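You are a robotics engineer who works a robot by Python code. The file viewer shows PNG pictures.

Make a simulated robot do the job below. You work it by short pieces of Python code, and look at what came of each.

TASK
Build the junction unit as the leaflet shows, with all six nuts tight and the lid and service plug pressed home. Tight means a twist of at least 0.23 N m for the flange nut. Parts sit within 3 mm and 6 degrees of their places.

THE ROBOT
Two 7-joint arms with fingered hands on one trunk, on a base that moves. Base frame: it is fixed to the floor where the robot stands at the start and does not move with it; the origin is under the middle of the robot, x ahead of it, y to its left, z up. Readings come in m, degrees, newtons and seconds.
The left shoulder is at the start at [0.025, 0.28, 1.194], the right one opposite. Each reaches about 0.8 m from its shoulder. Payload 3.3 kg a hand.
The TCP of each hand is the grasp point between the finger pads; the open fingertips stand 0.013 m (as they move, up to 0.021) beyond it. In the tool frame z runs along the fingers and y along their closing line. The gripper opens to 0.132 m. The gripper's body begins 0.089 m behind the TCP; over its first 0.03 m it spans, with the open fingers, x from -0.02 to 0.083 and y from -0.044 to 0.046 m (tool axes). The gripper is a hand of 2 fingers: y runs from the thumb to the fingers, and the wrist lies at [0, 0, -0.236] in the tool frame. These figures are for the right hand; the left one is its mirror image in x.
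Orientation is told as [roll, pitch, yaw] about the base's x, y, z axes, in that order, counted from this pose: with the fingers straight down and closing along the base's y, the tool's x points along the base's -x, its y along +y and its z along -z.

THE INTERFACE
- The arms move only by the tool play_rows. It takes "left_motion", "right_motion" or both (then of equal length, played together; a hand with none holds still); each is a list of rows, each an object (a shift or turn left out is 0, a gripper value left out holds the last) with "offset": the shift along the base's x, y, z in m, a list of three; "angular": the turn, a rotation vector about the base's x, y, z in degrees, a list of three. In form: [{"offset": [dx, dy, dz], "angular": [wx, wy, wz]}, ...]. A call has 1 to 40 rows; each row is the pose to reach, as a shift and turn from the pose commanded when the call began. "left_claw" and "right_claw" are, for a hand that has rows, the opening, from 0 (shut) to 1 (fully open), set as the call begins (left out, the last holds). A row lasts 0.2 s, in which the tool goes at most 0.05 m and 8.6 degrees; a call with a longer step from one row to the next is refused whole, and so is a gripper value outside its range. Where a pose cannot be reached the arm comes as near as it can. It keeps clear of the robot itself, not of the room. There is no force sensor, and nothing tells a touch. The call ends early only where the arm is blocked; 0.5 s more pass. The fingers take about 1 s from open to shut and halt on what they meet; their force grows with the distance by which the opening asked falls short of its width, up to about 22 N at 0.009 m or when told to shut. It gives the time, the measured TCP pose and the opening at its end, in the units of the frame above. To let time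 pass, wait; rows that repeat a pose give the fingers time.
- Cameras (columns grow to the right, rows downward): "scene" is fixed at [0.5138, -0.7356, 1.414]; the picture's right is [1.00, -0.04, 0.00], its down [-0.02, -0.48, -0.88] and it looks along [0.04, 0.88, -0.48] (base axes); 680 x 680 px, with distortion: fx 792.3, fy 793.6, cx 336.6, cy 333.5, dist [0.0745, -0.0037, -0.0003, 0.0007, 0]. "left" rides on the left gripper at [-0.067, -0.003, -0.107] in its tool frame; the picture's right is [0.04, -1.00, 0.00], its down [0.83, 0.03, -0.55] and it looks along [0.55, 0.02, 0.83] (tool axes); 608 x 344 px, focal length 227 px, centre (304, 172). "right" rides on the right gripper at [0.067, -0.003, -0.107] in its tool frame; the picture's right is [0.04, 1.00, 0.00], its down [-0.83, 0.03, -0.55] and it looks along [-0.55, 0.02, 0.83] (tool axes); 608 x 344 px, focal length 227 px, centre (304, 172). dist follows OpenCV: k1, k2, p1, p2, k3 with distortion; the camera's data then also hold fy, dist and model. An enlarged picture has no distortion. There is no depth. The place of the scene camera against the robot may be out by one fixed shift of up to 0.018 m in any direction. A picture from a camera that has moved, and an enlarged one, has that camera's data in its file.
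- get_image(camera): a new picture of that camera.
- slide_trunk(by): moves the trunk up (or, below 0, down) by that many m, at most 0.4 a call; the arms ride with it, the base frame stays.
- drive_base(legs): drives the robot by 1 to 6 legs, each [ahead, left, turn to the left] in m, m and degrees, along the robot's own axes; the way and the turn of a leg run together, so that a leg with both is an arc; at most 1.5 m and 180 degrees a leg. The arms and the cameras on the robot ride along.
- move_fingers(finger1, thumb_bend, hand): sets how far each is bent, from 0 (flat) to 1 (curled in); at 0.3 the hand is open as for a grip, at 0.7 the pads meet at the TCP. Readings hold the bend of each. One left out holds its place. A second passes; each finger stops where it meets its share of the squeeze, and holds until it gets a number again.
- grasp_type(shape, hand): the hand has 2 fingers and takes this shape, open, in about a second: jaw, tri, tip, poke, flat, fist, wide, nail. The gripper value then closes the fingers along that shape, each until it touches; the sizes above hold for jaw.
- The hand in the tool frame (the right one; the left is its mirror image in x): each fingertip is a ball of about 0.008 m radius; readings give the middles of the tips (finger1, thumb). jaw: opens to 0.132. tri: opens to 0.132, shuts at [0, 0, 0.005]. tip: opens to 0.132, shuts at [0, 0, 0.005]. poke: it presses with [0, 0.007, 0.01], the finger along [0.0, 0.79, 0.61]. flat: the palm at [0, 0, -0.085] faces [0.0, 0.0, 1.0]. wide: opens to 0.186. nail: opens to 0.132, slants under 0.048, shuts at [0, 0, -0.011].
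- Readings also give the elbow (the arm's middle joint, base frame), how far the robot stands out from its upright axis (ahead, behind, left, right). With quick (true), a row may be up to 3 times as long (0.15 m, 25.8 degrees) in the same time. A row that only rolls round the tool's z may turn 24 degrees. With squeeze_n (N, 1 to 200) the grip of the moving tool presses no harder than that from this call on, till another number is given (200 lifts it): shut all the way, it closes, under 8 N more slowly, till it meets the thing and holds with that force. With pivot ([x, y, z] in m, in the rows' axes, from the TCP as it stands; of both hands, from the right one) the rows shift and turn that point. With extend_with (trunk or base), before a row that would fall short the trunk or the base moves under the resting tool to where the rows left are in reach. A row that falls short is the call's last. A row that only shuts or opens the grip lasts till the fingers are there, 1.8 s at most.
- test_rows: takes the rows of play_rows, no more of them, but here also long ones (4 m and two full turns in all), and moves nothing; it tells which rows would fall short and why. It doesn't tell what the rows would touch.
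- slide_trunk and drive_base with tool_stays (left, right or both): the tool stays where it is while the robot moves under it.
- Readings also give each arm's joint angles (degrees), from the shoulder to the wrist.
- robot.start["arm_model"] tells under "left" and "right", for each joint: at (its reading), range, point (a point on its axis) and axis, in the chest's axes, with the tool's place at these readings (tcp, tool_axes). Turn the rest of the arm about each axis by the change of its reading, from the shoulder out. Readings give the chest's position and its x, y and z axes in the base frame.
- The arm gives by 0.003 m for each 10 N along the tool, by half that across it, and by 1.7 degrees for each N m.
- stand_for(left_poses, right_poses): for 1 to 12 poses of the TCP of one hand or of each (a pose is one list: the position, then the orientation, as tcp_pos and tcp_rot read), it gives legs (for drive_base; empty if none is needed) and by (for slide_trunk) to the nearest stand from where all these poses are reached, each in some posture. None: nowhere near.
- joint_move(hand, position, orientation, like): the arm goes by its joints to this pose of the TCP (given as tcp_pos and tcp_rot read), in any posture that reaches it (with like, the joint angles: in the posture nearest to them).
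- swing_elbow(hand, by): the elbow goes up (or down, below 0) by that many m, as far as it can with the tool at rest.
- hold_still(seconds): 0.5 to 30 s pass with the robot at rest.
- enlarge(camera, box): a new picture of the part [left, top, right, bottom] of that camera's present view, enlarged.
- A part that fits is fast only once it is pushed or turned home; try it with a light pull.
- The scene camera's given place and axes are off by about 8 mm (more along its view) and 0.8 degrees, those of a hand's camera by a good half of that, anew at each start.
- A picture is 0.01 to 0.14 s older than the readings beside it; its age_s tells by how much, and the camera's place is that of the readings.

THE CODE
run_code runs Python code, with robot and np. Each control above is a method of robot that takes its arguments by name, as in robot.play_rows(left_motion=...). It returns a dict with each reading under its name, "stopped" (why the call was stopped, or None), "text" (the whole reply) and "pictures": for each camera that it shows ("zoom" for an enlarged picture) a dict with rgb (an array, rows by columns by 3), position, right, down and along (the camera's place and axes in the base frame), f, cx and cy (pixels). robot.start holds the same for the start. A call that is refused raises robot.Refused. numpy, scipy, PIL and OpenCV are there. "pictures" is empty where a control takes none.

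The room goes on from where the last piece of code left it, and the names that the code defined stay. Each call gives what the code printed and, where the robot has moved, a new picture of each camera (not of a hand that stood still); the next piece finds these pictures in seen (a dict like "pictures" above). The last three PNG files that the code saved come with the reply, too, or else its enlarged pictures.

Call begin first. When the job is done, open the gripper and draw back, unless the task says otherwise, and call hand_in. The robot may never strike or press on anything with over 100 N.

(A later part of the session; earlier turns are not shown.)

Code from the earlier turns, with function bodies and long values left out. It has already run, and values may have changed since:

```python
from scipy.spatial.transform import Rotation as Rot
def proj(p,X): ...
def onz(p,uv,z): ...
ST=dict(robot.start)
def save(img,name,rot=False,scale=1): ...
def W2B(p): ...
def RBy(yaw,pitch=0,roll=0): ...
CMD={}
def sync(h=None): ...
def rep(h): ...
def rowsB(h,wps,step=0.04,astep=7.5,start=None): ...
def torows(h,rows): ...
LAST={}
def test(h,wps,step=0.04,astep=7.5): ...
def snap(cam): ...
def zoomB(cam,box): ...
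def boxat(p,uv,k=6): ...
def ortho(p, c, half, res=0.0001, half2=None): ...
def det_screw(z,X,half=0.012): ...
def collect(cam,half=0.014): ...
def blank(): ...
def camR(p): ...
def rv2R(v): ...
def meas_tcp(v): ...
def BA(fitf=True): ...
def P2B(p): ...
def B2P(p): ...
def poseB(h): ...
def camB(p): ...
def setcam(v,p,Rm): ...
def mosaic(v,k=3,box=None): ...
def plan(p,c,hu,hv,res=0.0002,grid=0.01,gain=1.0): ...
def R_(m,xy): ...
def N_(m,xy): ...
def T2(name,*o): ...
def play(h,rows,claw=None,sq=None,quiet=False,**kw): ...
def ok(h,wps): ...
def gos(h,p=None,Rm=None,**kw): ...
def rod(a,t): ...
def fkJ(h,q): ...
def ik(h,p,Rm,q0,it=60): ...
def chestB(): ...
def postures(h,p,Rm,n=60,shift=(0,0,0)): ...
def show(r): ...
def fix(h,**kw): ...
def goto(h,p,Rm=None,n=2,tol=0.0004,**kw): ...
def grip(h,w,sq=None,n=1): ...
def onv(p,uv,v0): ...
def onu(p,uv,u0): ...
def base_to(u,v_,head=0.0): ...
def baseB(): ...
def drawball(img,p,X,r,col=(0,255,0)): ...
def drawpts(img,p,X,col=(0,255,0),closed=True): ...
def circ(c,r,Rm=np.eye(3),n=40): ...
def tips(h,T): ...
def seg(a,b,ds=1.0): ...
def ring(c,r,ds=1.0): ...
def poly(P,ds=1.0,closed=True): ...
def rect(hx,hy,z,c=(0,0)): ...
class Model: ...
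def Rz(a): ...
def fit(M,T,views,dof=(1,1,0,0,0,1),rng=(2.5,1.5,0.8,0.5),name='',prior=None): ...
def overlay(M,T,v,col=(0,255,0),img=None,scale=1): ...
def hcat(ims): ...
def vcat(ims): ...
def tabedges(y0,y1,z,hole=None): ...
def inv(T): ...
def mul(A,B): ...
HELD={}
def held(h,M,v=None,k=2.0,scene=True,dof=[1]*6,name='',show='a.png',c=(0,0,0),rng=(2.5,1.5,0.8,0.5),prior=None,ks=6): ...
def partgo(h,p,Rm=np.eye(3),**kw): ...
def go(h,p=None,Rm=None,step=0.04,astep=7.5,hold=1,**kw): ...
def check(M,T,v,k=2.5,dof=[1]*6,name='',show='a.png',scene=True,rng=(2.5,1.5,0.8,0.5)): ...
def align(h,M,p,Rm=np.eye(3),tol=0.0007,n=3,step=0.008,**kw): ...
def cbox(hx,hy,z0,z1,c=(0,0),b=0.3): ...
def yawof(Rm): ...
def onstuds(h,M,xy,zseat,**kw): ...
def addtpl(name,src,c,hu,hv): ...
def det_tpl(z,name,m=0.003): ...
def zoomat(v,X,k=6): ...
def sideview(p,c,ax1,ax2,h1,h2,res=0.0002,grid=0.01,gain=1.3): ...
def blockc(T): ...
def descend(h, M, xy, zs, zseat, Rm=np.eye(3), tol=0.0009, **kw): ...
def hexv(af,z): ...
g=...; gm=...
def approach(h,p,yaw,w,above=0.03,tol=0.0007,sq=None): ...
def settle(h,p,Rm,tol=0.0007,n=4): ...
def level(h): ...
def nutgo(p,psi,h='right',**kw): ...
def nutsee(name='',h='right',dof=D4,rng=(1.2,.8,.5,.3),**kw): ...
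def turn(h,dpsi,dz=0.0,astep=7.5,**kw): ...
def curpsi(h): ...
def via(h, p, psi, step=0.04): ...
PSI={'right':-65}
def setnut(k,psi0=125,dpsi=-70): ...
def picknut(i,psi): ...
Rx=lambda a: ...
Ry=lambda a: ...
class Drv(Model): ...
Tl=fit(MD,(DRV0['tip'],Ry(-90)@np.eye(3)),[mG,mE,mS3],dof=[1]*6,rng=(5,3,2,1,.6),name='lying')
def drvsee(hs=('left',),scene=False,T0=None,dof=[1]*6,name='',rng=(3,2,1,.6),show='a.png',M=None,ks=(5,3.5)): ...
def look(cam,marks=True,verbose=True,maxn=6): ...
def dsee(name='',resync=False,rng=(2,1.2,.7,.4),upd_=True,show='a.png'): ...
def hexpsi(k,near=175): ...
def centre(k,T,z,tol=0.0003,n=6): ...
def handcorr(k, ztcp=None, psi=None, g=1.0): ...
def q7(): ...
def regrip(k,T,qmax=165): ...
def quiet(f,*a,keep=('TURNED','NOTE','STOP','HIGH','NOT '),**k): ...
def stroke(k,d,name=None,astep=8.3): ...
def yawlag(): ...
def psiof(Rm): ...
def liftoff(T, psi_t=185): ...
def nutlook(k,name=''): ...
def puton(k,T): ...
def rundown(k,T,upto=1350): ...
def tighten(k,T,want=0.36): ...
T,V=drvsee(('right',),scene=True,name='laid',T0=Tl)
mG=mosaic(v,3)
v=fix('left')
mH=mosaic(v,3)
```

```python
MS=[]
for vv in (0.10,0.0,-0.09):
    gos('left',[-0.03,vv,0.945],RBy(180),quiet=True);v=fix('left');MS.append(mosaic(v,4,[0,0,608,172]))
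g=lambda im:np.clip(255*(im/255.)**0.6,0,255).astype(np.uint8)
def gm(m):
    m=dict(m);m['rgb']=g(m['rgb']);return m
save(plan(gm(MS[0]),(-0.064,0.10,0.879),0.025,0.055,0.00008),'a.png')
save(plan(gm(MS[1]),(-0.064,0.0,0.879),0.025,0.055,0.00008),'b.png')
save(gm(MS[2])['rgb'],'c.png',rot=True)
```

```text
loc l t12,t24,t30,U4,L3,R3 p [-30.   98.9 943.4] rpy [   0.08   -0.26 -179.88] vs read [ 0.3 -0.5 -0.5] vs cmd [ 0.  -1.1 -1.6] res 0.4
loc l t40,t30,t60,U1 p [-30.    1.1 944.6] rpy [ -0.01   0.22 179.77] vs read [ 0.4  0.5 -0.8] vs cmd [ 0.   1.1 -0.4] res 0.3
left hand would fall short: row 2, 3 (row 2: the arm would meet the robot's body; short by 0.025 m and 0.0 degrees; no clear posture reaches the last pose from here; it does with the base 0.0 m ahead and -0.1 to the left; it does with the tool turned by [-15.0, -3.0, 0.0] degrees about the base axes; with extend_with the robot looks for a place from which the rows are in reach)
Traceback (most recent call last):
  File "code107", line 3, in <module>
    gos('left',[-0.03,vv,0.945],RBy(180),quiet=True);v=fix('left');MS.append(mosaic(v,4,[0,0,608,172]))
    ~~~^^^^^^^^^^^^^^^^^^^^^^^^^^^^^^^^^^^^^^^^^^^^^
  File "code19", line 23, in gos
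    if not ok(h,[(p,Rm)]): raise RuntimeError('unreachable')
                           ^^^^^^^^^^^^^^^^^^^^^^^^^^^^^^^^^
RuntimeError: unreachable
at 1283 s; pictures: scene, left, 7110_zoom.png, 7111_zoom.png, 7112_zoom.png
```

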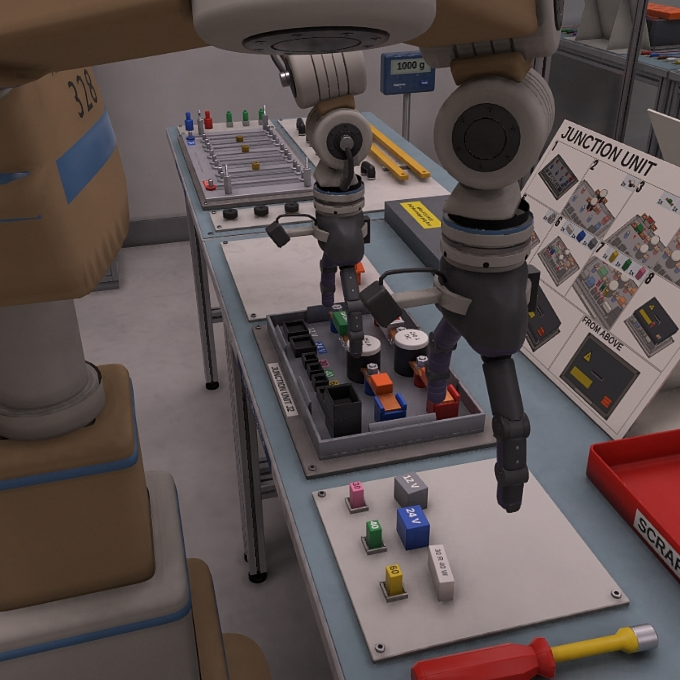

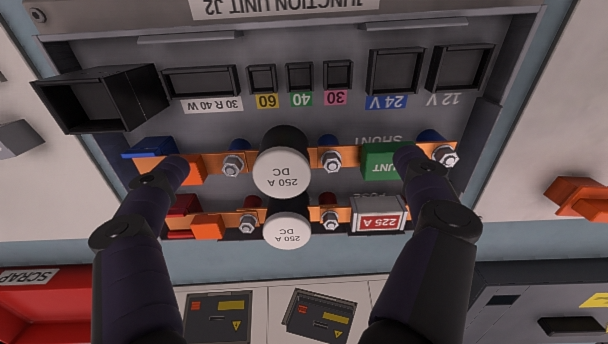

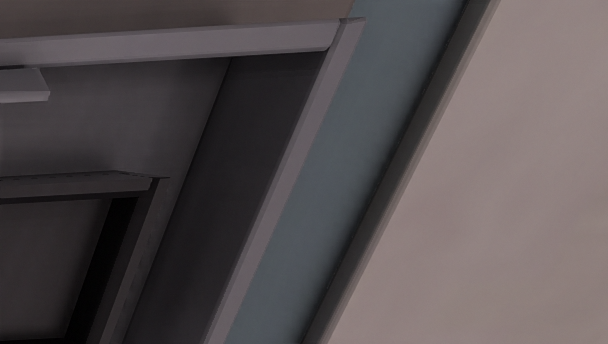

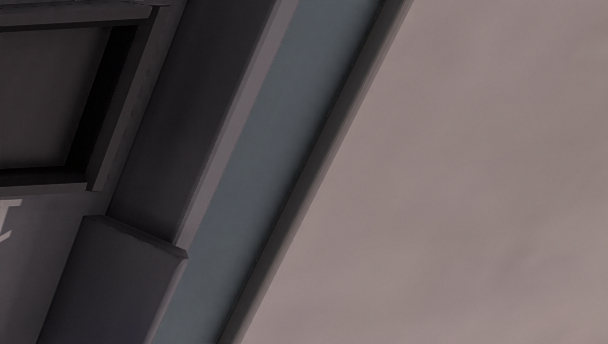

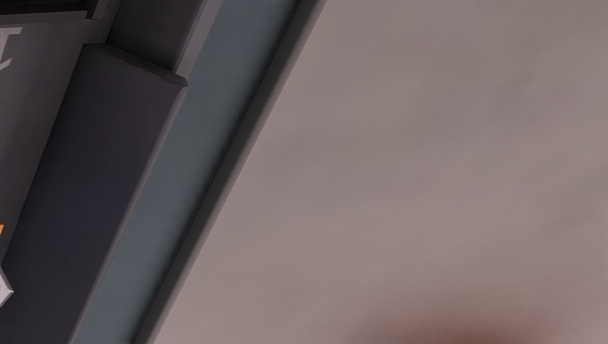

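```python
g=lambda im:np.clip(255*(im/255.)**0.6,0,255).astype(np.uint8)
def gm(m):
    m=dict(m);m['rgb']=g(m['rgb']);return m
save(vcat([plan(gm(MS[0]),(-0.064,0.10,0.879),0.02,0.055,0.00008),plan(gm(MS[1]),(-0.064,0.10,0.879),0.02,0.055,0.00008)]),'a.png')
save(vcat([plan(gm(MS[1]),(-0.064,-0.02,0.879),0.018,0.075,0.00009),plan(gm(MS[0]),(-0.064,-0.02,0.879),0.018,0.075,0.00009)]),'b.png')
save(gm(MS[1])['rgb'],'c.png',rot=True)
```

```text
at 1283 s; pictures: a.png, b.png
```

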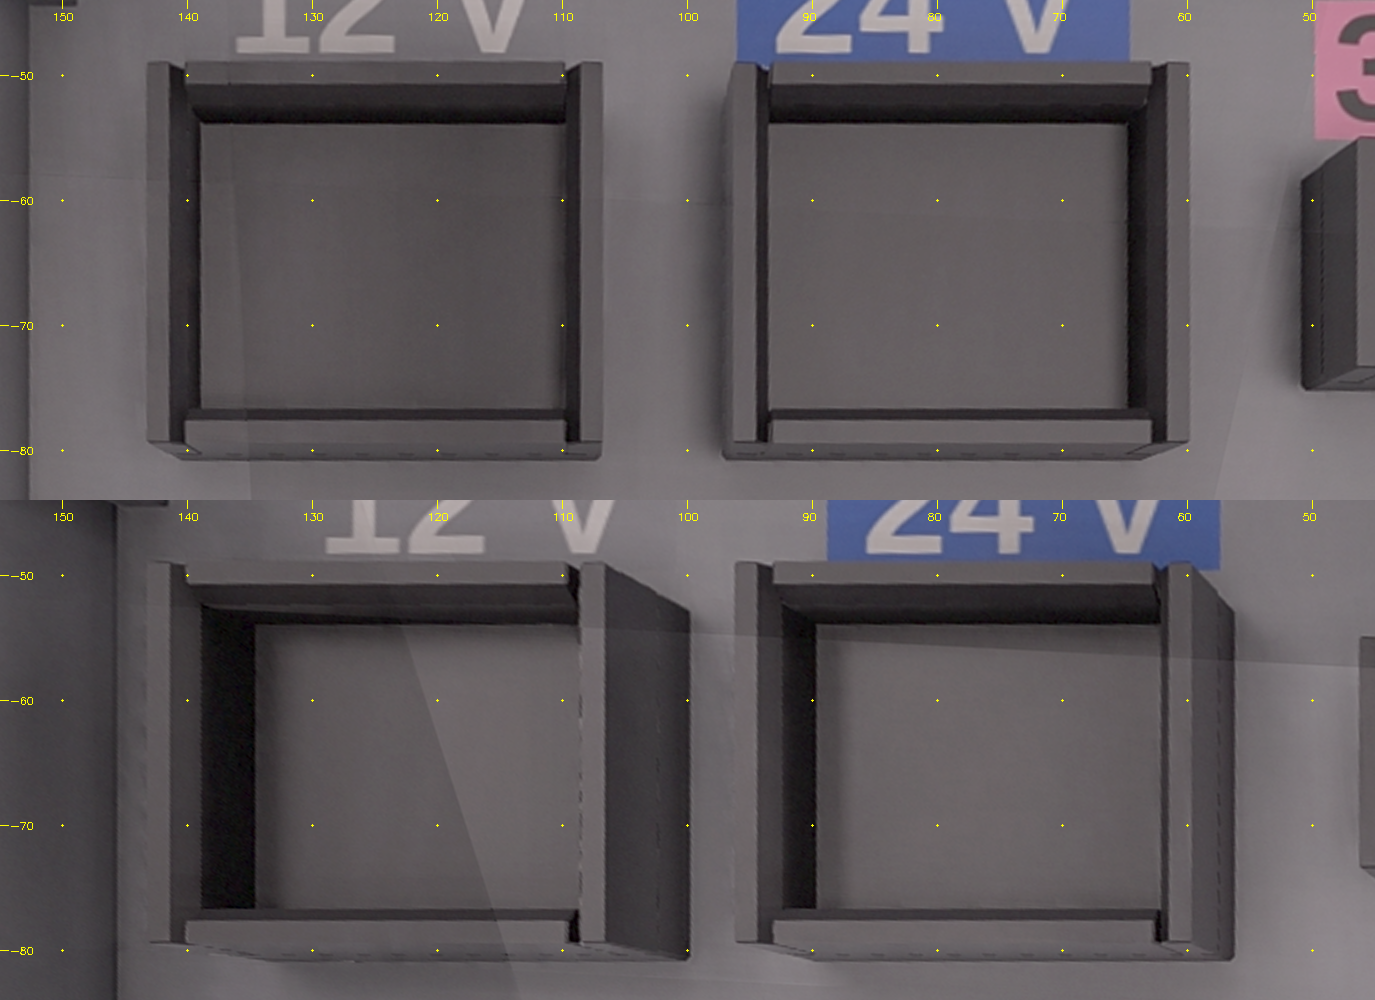

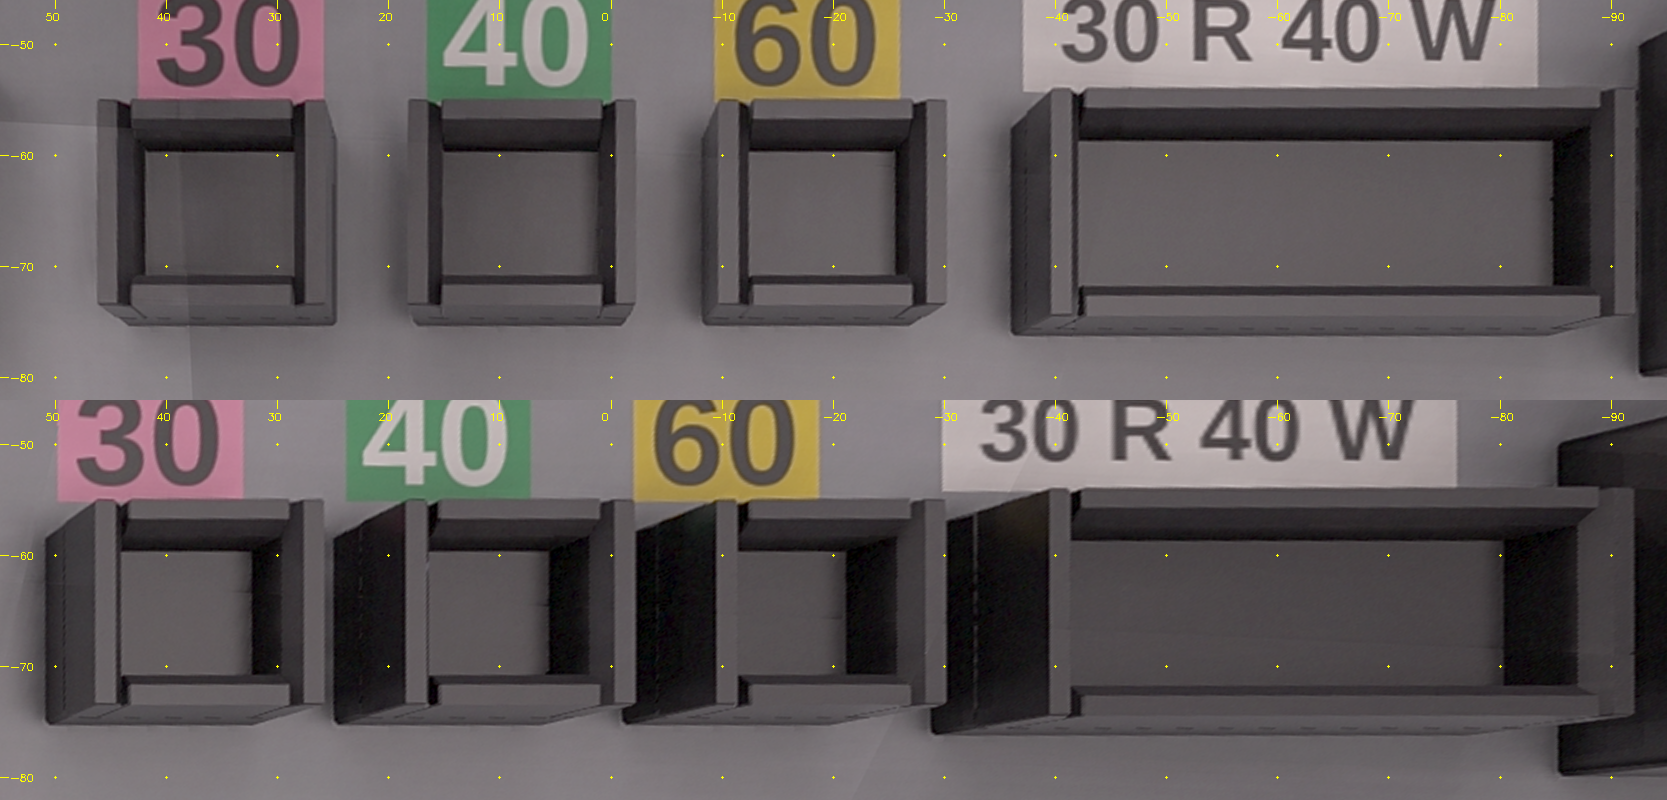

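```python
for px in [(137,38),(240,33),(365,24),(468,20)]:
    print('guide',np.round(onz(MS[1],(px[0]*4,px[1]*4),0.892)*1000,1))
save(plan(gm(MS[1]),(-0.092,0.0,0.892),0.015,0.12,0.00015),'b.png')
gos('left',[-0.03,0.05,1.05],RBy(180),quiet=True);gos('left',[-0.06,0.30,1.10],RBy(180),quiet=True)
base_to(-0.39,0.17);fix('right');fix('left')
def boxM(hx,hy,h,zlow=0.5):
    e,s=cbox(hx,hy,0,h,b=0.15)
    for x,y,_ in rect(hx-.1,hy-.1,0): e.append(seg((x,y,zlow),(x,y,h-1)))
    e+=poly(rect(hx-.1,hy-.1,0.2)) if zlow<1 else []
    return Model(e,[s])
DIM={'res':(6.8,22.8,23.9),'r24':(11.8,14.8,27.6),'r12':(11.8,14.8,27.6),'f60':(5.8,6.8,25.7),'f40':(5.8,6.8,25.7),'f30':(5.8,6.8,25.7)}
MP={k:boxM(*d) for k,d in DIM.items()};MPT={k:boxM(*d,zlow=9) for k,d in DIM.items()}
SOCK={'res':-0.066,'r24':0.078,'r12':0.125,'f60':-0.020,'f40':0.008,'f30':0.036}
P0={'res':((-0.0352,-0.3607),-8.5),'r24':((-0.0403,-0.301),-0.5),'r12':((-0.0249,-0.2517),10),'f60':((-0.080,-0.360),0),'f40':((-0.08,-0.30),0),'f30':((-0.08,-0.24),0)}
TP={}
sc=look('scene');ms=mosaic(sc,5,[330,460,470,610]);ims=[mG['rgb'].copy(),ms['rgb'].copy()]
for k,(xy,ya) in P0.items():
    M=MPT[k] if k[0]=='f' else MP[k]
    TP[k]=fit(M,(np.array([*xy,0.8565]),Rz(ya)),[mG,ms],dof=[1,1,1,0,0,1],rng=(1.2,.8,.5,.3),name=k)
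    overlay(M,TP[k],mG,img=ims[0]);overlay(M,TP[k],ms,img=ims[1])
save(hcat([ims[0][30:450,580:1230][::-1,::-1],ims[1]]),'a.png')
for k in SOCK: print(k,test('right',[([-0.064,-0.2,1.0],RBy(-90)),([-0.064,SOCK[k],0.97],RBy(-90)),([-0.064,SOCK[k],0.89],RBy(-90))])[:150])
```

```text
guide [-95.4 -89.1 892. ]
guide [-94.9 -26.2 892. ]
guide [-95.7  48.8 892. ]
guide [-94.7 109.6 892. ]
base [-0.3909  0.1667 -0.16  ] None
loc r R2,U1,t60,R1,t40,R3 p [ -38.  -205.5 1051.9] rpy [-0.07 -0.02  0.18] vs read [0.8 0.3 0.2] vs cmd [ 0.8  0.1 -0.2] res 0.6
loc l L2,L4,L1,U2 p [ -63.4  496.6 1101.3] rpy [  0.13   0.21 179.74] vs read [0.5 1.  0.1] vs cmd [ 1.4  1.2 -0.8] res 0.5
fit res [ -35.05 -360.79  856.58] rpy [ 0.   0.  -8.9] n [221, 229] med 0.07
fit r24 [ -40.32 -300.83  856.77] rpy [ 0.    0.   -0.55] n [191, 216] med 0.06
fit r12 [ -24.85 -251.8   856.96] rpy [0.   0.   9.91] n [234, 198] med 0.04
fit f60 [ -80.08 -360.06  856.7 ] rpy [ 0.    0.   -0.35] n [95, 93] med 0.06
fit f40 [ -79.82 -299.66  856.35] rpy [0.   0.   1.04] n [48, 77] med 0.05
fit f30 [ -80.05 -240.08  856.79] rpy [0.   0.   1.52] n [82, 78] med 0.04
res every row is in reach
r24 right hand would fall short: row 18, 19, 20, 21 (row 18: joint 5, 7 at its end (1 is at the shoulder); short by 0.04 m and 0.0 degrees; another postur
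r12 right hand would fall short: row 18, 19, 20, 21, 22, 23 (row 18: joint 5, 7 at its end (1 is at the shoulder); short by 0.022 m and 0.0 degrees; anoth
f60 every row is in reach
f40 right hand would fall short: row 19 (row 19: joint 5, 7 at its end (1 is at the shoulder); short by 0.036 m and 0.0 degrees; another posture of the ar
f30 right hand would fall short: row 18, 19 (row 18: joint 5, 7 at its end (1 is at the shoulder); short by 0.031 m and 0.0 degrees; another posture of th
at 1289 s; pictures: scene, right, left, b.png, a.png
```

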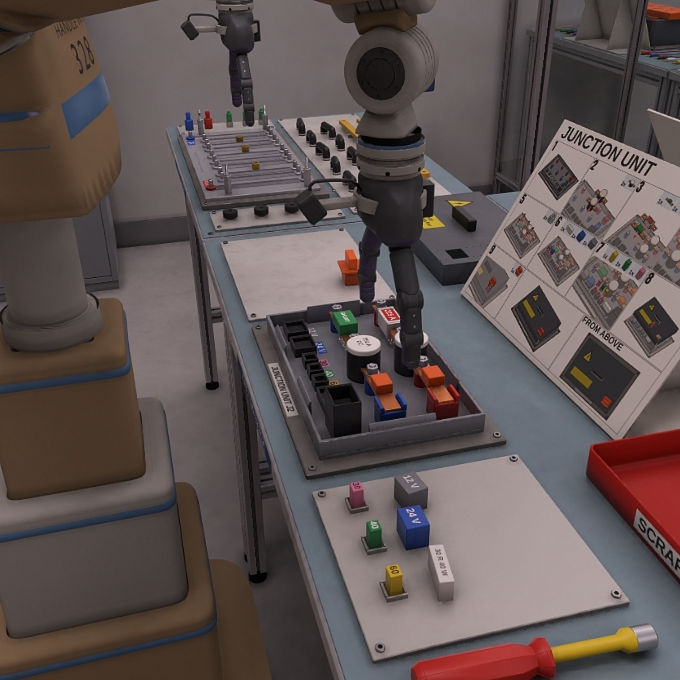

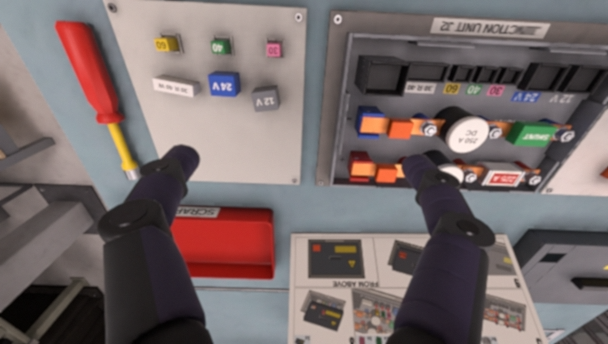

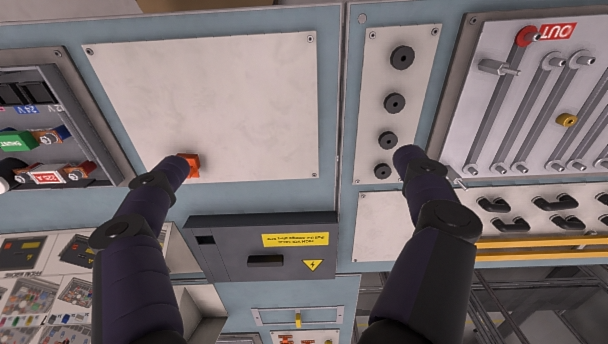

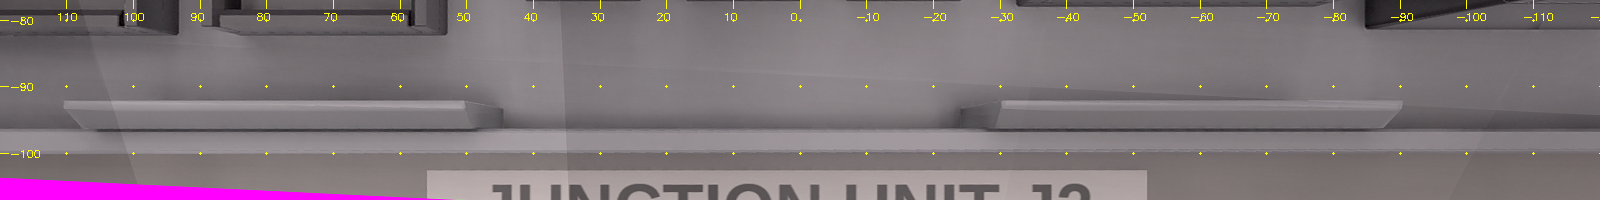

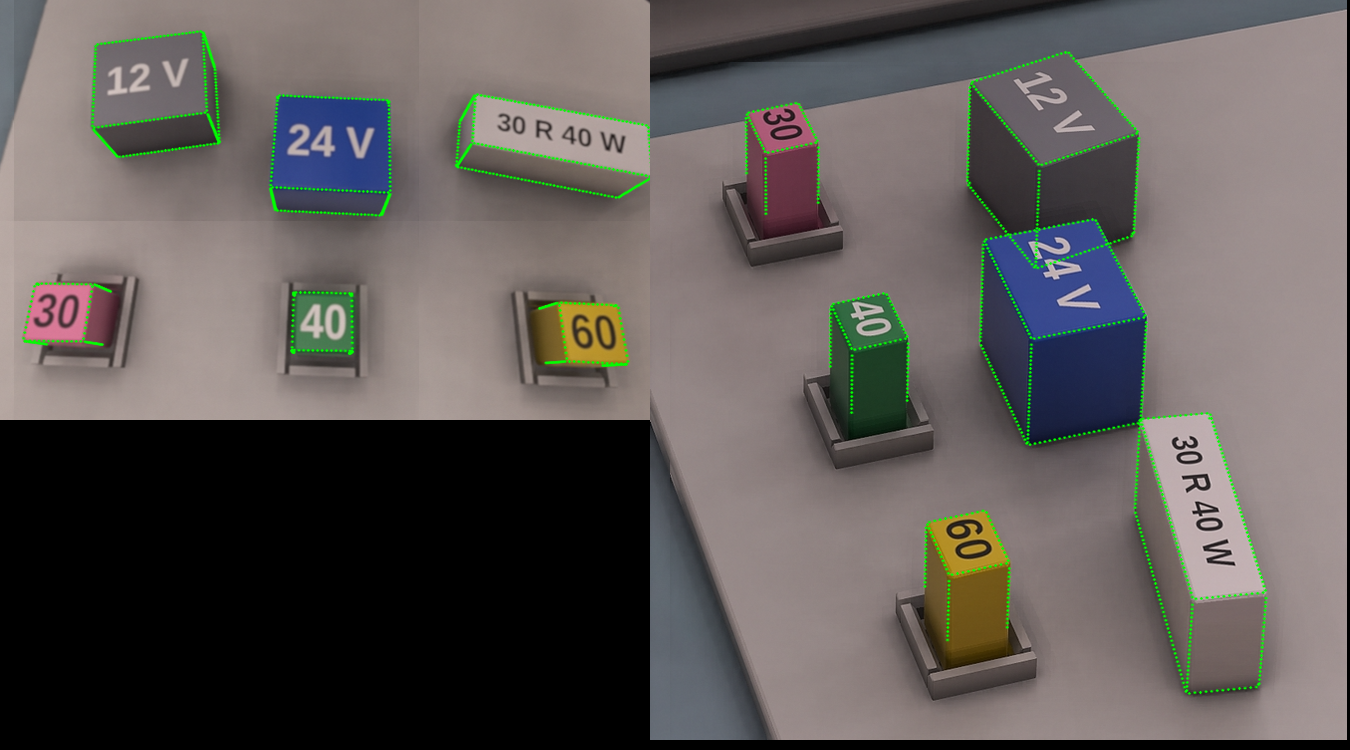

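```python
PSI['right']=0;via('right',[0.02,-0.33,0.96],-90)
ims=[]
for w in (0.020,0.036):
    grip('right',w,n=2);v=fix('right');s=look('scene');p=v['T'][0]
    m=mosaic(s,5,list(np.r_[proj(s,p)-[90,110],proj(s,p)+[90,40]].astype(int)))
    ims.append(sideview(m,p+[0,0,0.015],[1,0,0],[0,0,1],0.07,0.04,res=0.00015,gain=1.8))
save(vcat(ims),'a.png')
```

```text
open 0.0197 [0.65, 0.64] [[-0.0002, 0.0183, 0.0048], [0.0006, -0.019, 0.005]]
loc r R1 p [  20.5 -330.6  959.7] rpy [ -0.25  -0.1  -90.02] vs read [-0.4 -0.6  0.7] vs cmd [ 0.5 -0.6 -0.3] res 0.2
open 0.0362 [0.59, 0.59] [[-0.0003, 0.026, 0.0048], [0.0003, -0.0266, 0.0043]]
loc r R1 p [  20.5 -330.6  959.7] rpy [ -0.25  -0.1  -90.02] vs read [-0.4 -0.6  0.7] vs cmd [ 0.  0. -0.] res 0.2
at 1296 s; pictures: scene, right, a.png
```

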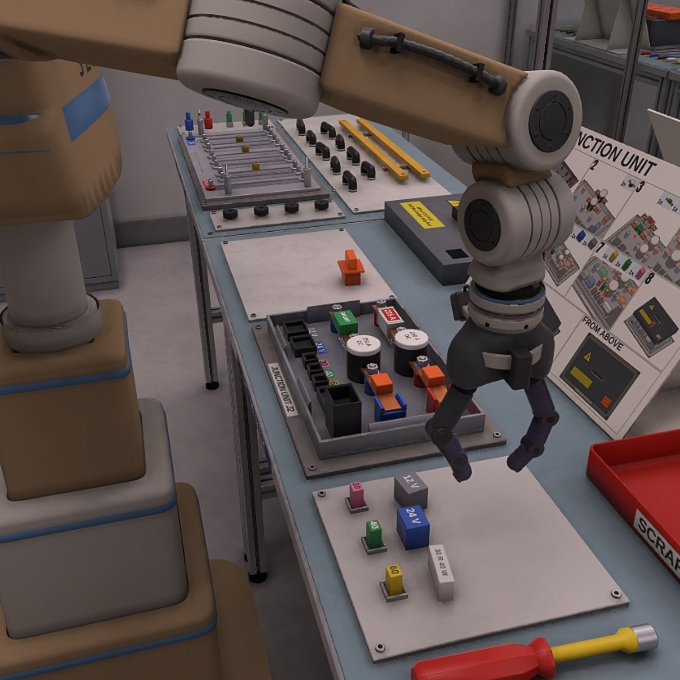

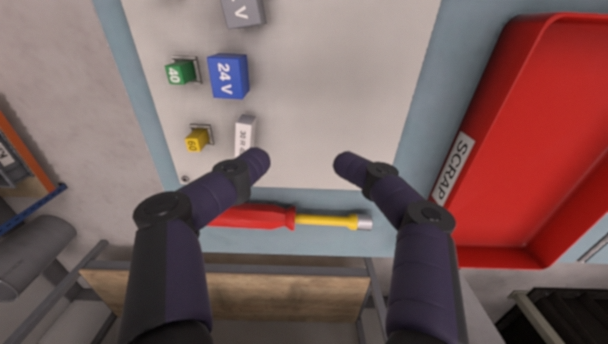

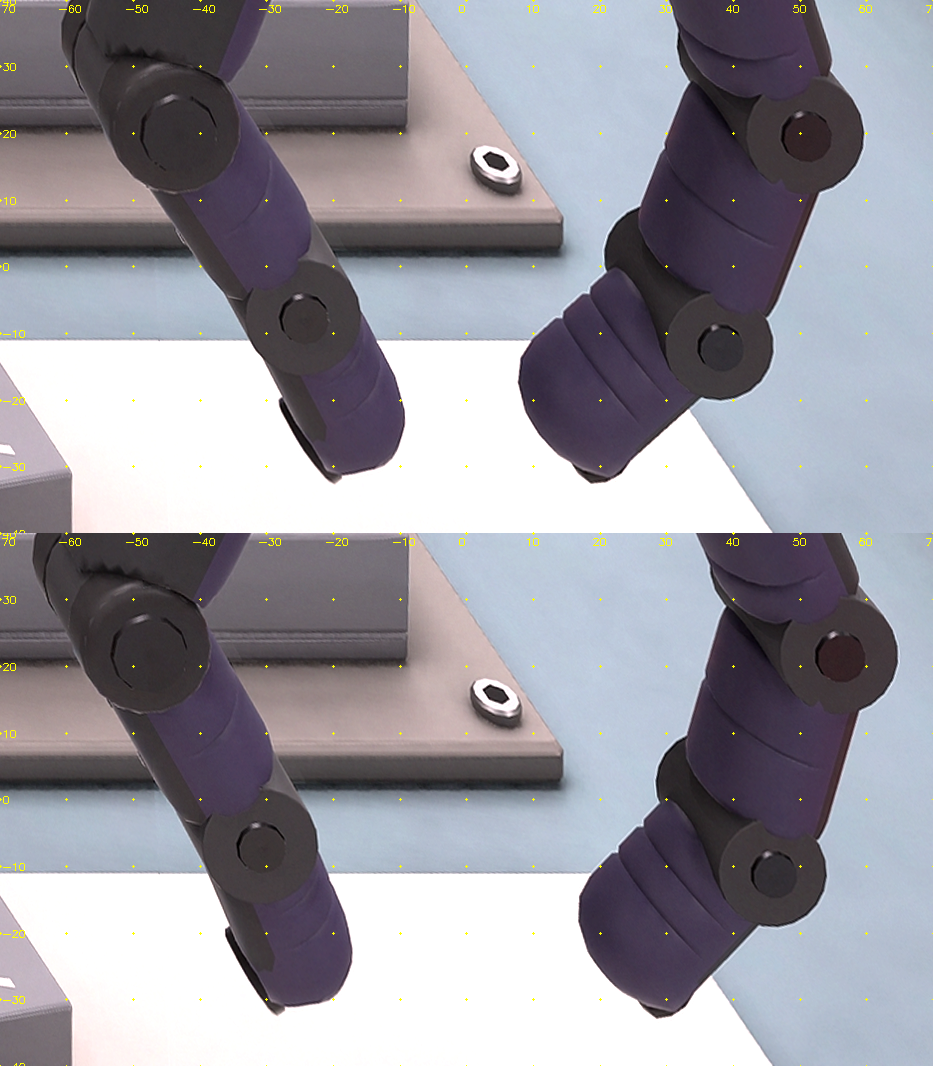

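```python
def prepick(k,psi,extra=0.008,dz=0.0,h='right'):
    T=TP[k];d=DIM[k];ya=yawof(T[1])+psi
    w=(2*d[0] if abs(psi)==90 else 2*d[1])/1000+extra
    p=T[0]+[0,0,d[2]/1000+dz]
    via(h,[p[0],p[1],0.95],ya)
    v=approach(h,p,ya,w,above=0.02)
    M=MPT[k] if k[0]=='f' else MP[k]
    T=check(M,T,v,k=3,dof=[1,1,1,0,0,1],name=k,rng=(1.5,.8,.5,.3))
    HELD[h]=mul(inv(v['T']),T);print('in hand',np.round(HELD[h][0]*1000,2));return T
def lift(k,h='right',sq=200,up=0.03):
    grip(h,0.0,sq=sq,n=2)
    go(h,CMD[h][0]+[0,0,0.012],step=0.003,quiet=True);go(h,CMD[h][0]+[0,0,up-0.012],step=0.01,quiet=True)
    return held(h,MP[k],k=3,name=k,c=(0,0,0.012),rng=(2,1.2,.7,.4))
PSI['right']=-90
T=prepick('res',-90)
```

```text
open 0.0215 [0.64, 0.64] [[0.0007, 0.019, 0.0043], [-0.0009, -0.019, 0.0043]]
loc r R4 p [ -33.9 -361.8  886.2] rpy [ -0.13   0.18 -98.9 ] vs read [-0.5 -0.4 -0.2] vs cmd [ 1.2 -1.  -0.2] res 0.1
loc r R4 p [ -34.3 -360.1  880.4] rpy [  0.16  -0.47 -98.82] vs read [-0.   0.2 -0.2] vs cmd [ 0.8  0.7 -0.1] res 0.0
loc r R4 p [ -35.3 -360.6  880.6] rpy [  0.3   -0.39 -98.86] vs read [-0.2 -0.1 -0.1] vs cmd [-0.5  0.   0.2] res 0.0
fit res [ -35.01 -360.86  856.57] rpy [ 0.    0.   -8.69] n [176, 234] med 0.05
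in hand [-0.06  0.23 24.08]
at 1302 s; pictures: scene, right, a.png
```

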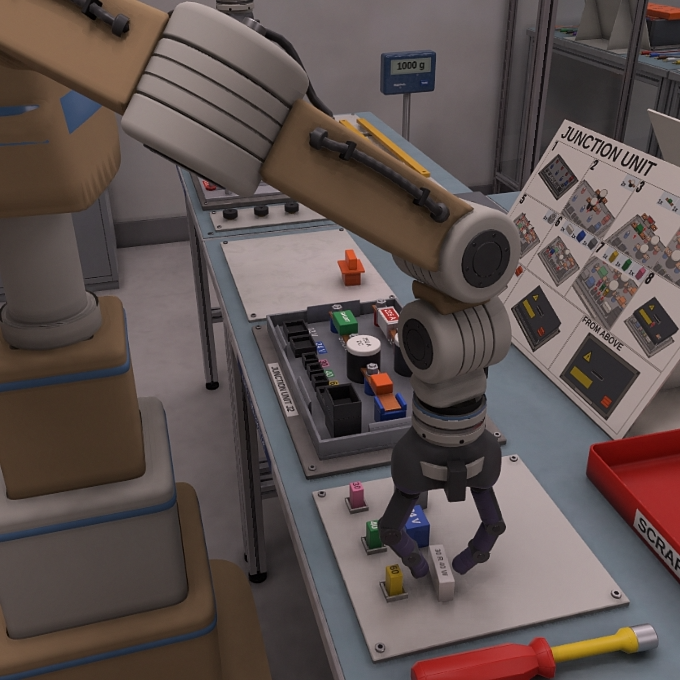

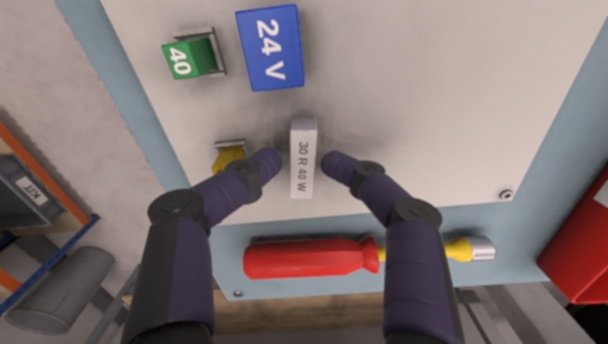

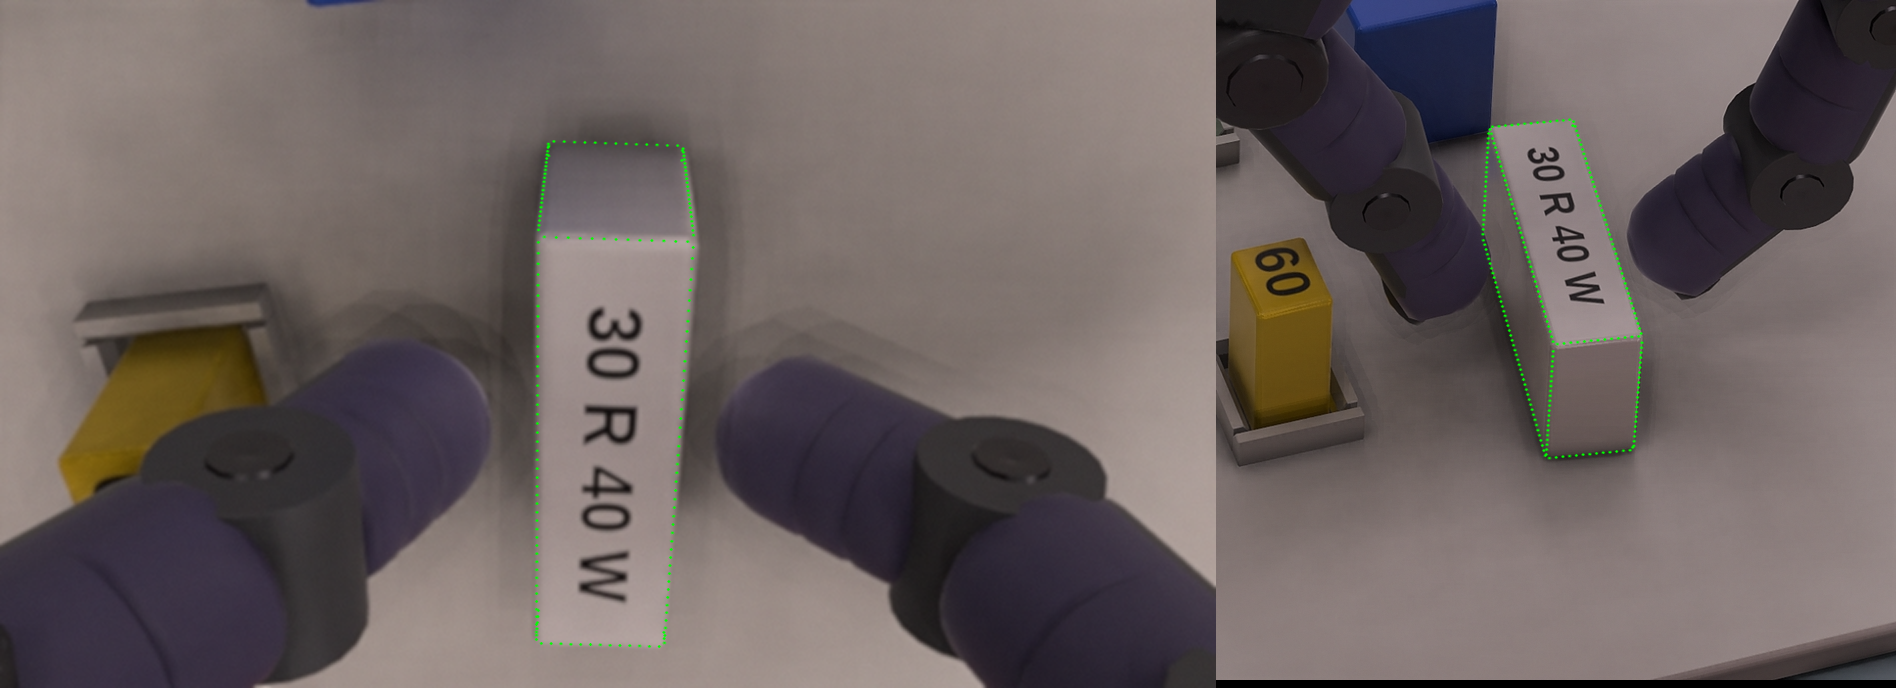

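```python
go('right',CMD['right'][0]+[0,0,-0.001],step=0.002,quiet=True);v=fix('right');HELD['right']=mul(inv(v['T']),T)
T=lift('res',up=0.045)
```

```text
loc r R4 p [ -36.  -359.6  879.1] rpy [  0.24  -0.42 -98.89] vs read [ 0.1 -0.   0.1] vs cmd [-0.7  1.  -0.5] res 0.0
open 0.0114 [0.68, 0.67] [[-0.0001, 0.0143, 0.0033], [-0.0003, -0.0119, 0.005]]
loc r R4 p [ -36.4 -359.2  923.7] rpy [  0.29  -0.46 -98.83] vs read [ 0.2 -0.2  0.4] vs cmd [-0.3  0.3 -0.4] res 0.1
fit res [ -36.23 -360.15  902.75] rpy [ 0.04  1.7  -9.83] n [241, 208] med 0.09
  slip mm [ 0.25 -0.93 -1.61] deg [1.76 0.08 1.18] open 0.0113
at 1306 s; pictures: scene, right, a.png
```

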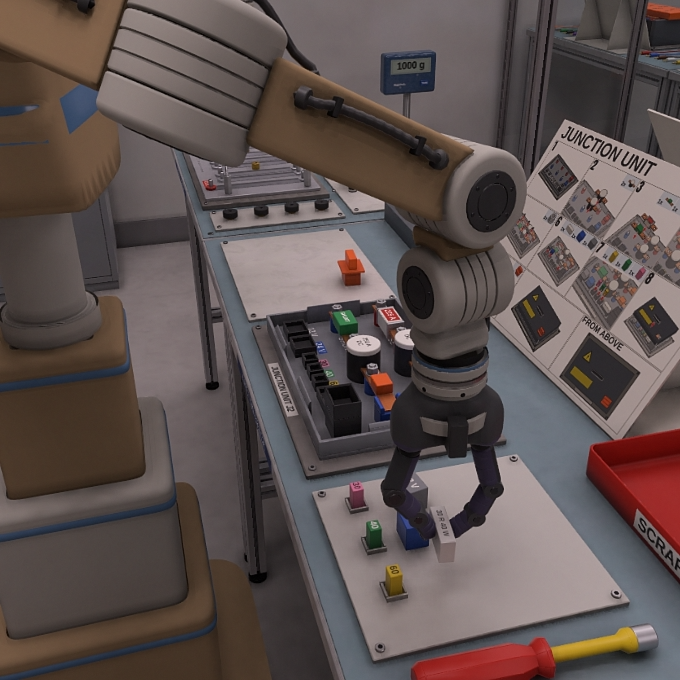

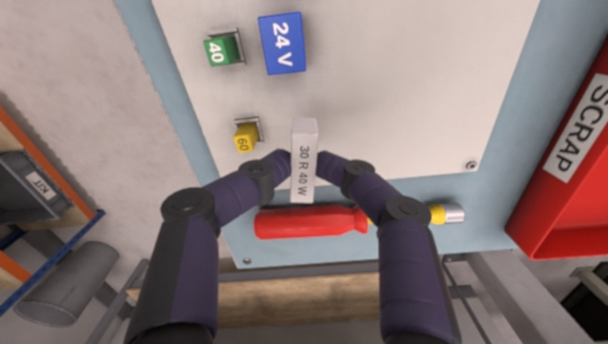

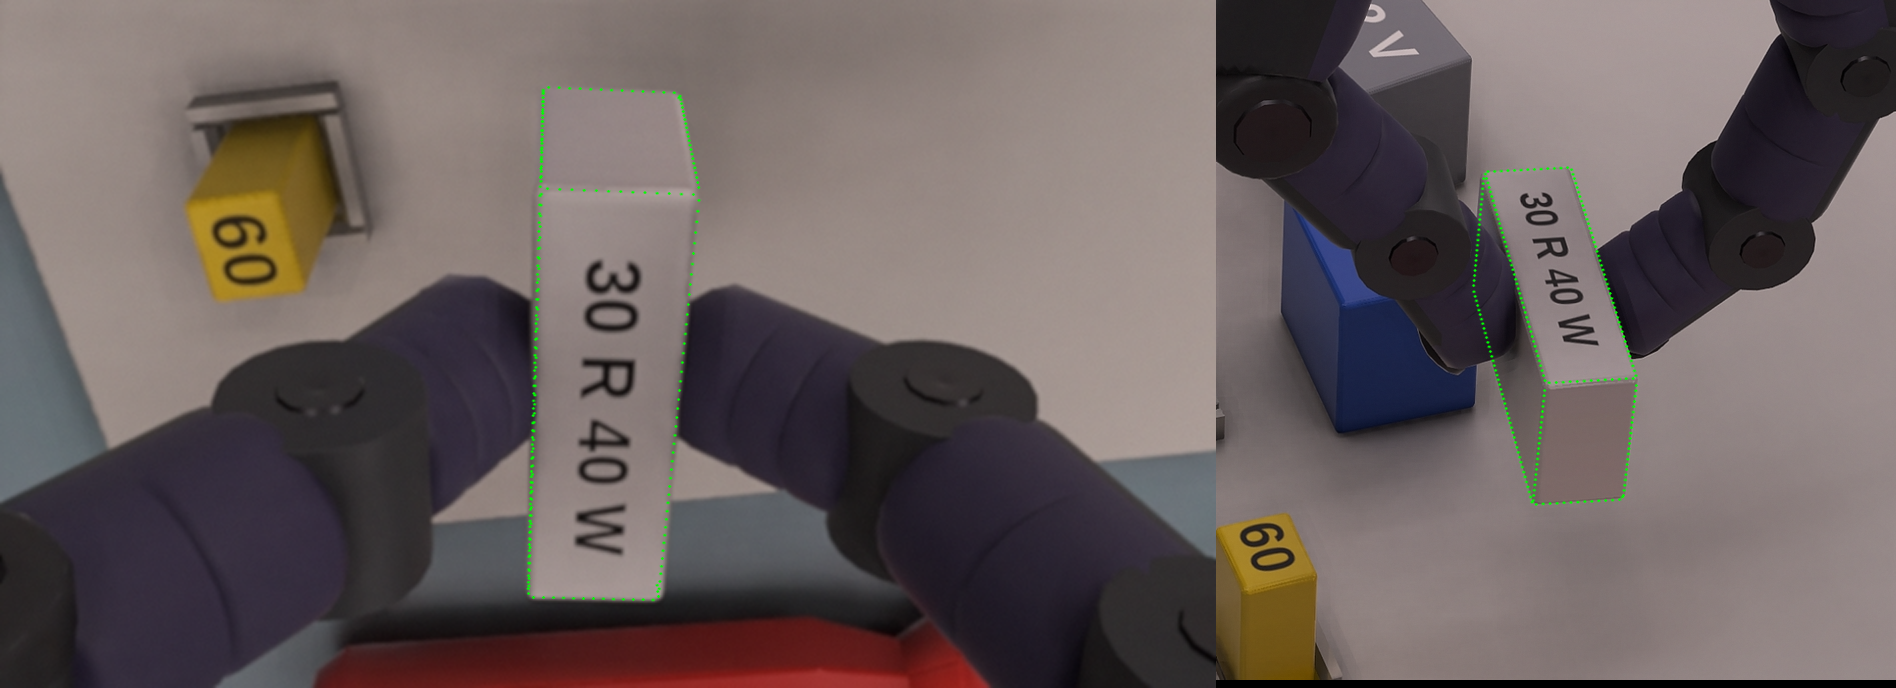

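```python
US=-0.0641
partgo('right',[-0.04,-0.36,0.935],Rz(-5));partgo('right',[US,SOCK['res'],0.935]);fix('right')
partgo('right',[US,SOCK['res'],0.895],step=0.015);T=held('right',MPT['res'],k=3,name='res',c=(0,0,0.012),rng=(2,1.2,.7,.4))
T,good=align('right',MPT['res'],[US,SOCK['res'],0.883],tol=0.0005,step=0.005,k=3,c=(0,0,0.012),rng=(1.2,.7,.4));print(good)
```

```text
loc r t60,R2,R1 p [-61.9 -67.9 956.1] rpy [  1.96  -0.05 -89.09] vs read [-0.2 -0.2 -0.4] vs cmd [ 3.1 -2.7  0.1] res 0.5
loc r t60,U1,R2,R3,R1 p [-68.3 -64.9 916.3] rpy [  2.01  -0.86 -89.11] vs read [-0.5  0.5 -0.8] vs cmd [-3.3  0.2  0.3] res 0.4
fit res [-67.57 -65.91 895.73] rpy [-1.46  0.29 -0.11] n [148, 132] med 0.09
  slip mm [ 0.05 -0.18 -0.38] deg [ 0.34 -1.12 -0.02] open 0.0112
loc r t60,U1,R2,R3 p [-64.5 -64.9 904. ] rpy [  2.26   0.84 -89.09] vs read [-0.3 -0.3  0.7] vs cmd [0.4 0.7 0.4] res 0.4
fit align [-64.28 -65.28 883.52] rpy [-0.16  0.72 -0.17] n [152, 133] med 0.10
  slip mm [-0.05 -0.6  -0.11] deg [ 0.65 -0.4   0.08] open 0.0109
loc r t60,U1,R2,R3 p [-65.1 -66.1 902.7] rpy [  2.66   0.73 -89.04] vs read [-1.  -0.2  0.1] vs cmd [-0.5 -0.5 -0.8] res 0.5
fit align [-64.76 -66.46 882.3 ] rpy [-0.92  0.35 -0.28] n [141, 123] med 0.09
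  slip mm [ 0.1   0.   -0.06] deg [ 0.05 -0.66  0.12] open 0.0109
loc r t60,U1,R2,R3 p [-63.4 -66.2 904.2] rpy [  3.42   1.8  -88.63] vs read [-0.9  0.2 -0.2] vs cmd [ 1.1 -0.2  0.8] res 0.5
fit align [-62.98 -66.22 883.57] rpy [ 1.14 -0.03  0.46] n [153, 127] med 0.08
  slip mm [-0.08 -0.15  0.21] deg [ 0.35  0.99 -0.28] open 0.0109
False
at 1313 s; pictures: scene, right, a.png
```

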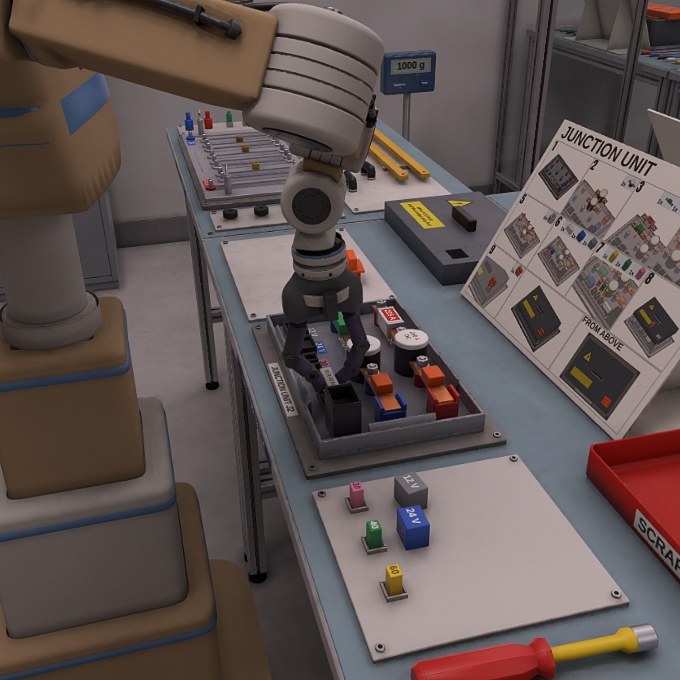

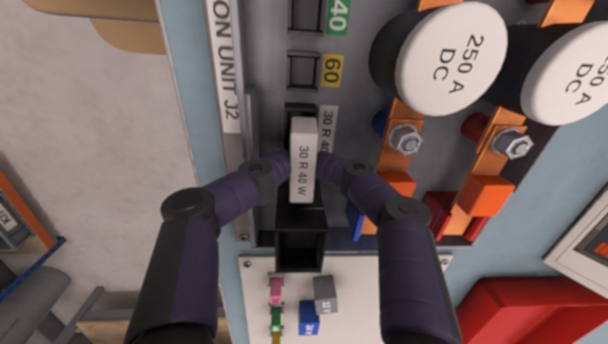

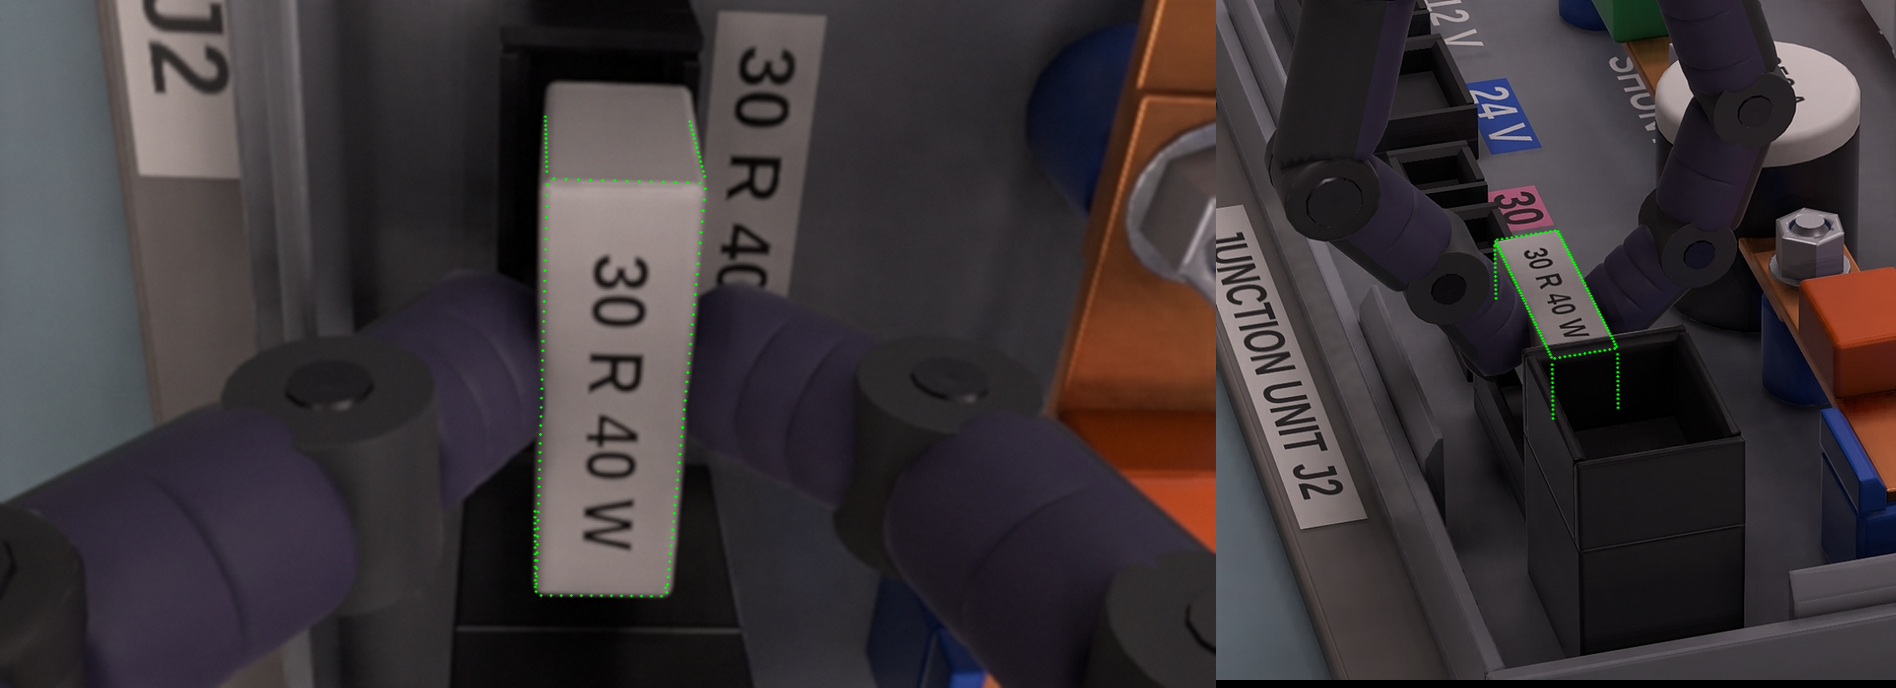

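```python
def see(k,h='right',M=None,name=None,**kw):
    v=look(h,verbose=False);LAST['v']=v
    T=quiet(held,h,M or MP[k],v=v,k=3,name=k,c=(0,0,0.012),rng=(1.2,.7,.4),prior=[.05,.05,.3,.6,.6,.1],keep=(),**kw)
    print('  ',name or k,'p',np.round(T[0]*1000,2),'rpy',np.round(Rot.from_matrix(T[1]).as_euler('xyz',degrees=True),1),'inhand z %.1f'%(HELD[h][0][2]*1000),'hand z %.1f cmd %.1f'%(v['T'][0][2]*1000,CMD[h][0][2]*1000),'open',ST[h+'_opening'],'n',v['n'])
    return T
def nudge(k,T,tgt,tol=0.0004,n=5,h='right',g=0.65,**kw):
    for i in range(n):
        e=np.array(tgt)-T[0]
        if np.abs(e[:2]).max()<tol and abs(e[2])<0.001: return T,True
        go(h,CMD[h][0]+e*[g,g,0.9],step=0.003,quiet=True);T=see(k,h,**kw)
    e=np.array(tgt)-T[0];return T,np.abs(e[:2]).max()<tol
def lower(k,T,xy,zs,h='right',**kw):
    for z in zs:
        e=np.array([*xy,z])-T[0];go(h,CMD[h][0]+e*[0.5,0.5,1],step=0.002,quiet=True);T=see(k,h,**kw)
        if T[0][2]>z+0.0016: print('HIGH');return T,False
    return T,True
T=see('res')
T,good=nudge('res',T,[US,SOCK['res'],0.881])
if good: T,good=lower('res',T,[US,SOCK['res']],[0.8785,0.876,0.8735])
```

```text
res p [-62.94 -66.12 883.6 ] rpy [ 1.3 -0.1  0.6] inhand z 20.6 hand z 904.2 cmd 904.2 open 0.0109 n 4
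   res p [-64.14 -65.97 881.4 ] rpy [ 1.5 -0.4  0.5] inhand z 20.3 hand z 901.7 cmd 901.9 open 0.0109 n 4
   res p [-64.58 -65.98 878.24] rpy [1.4 0.4 0.7] inhand z 20.6 hand z 898.8 cmd 899.0 open 0.0108 n 4
   res p [-64.57 -65.55 877.54] rpy [ 1.1 -0.6  0.5] inhand z 19.9 hand z 897.4 cmd 896.7 open 0.0108 n 4
   res p [-64.64 -65.8  874.95] rpy [ 1.3 -0.3  0.2] inhand z 19.7 hand z 894.6 cmd 892.7 open 0.0108 n 4
at 1316 s; pictures: scene, right, a.png
```

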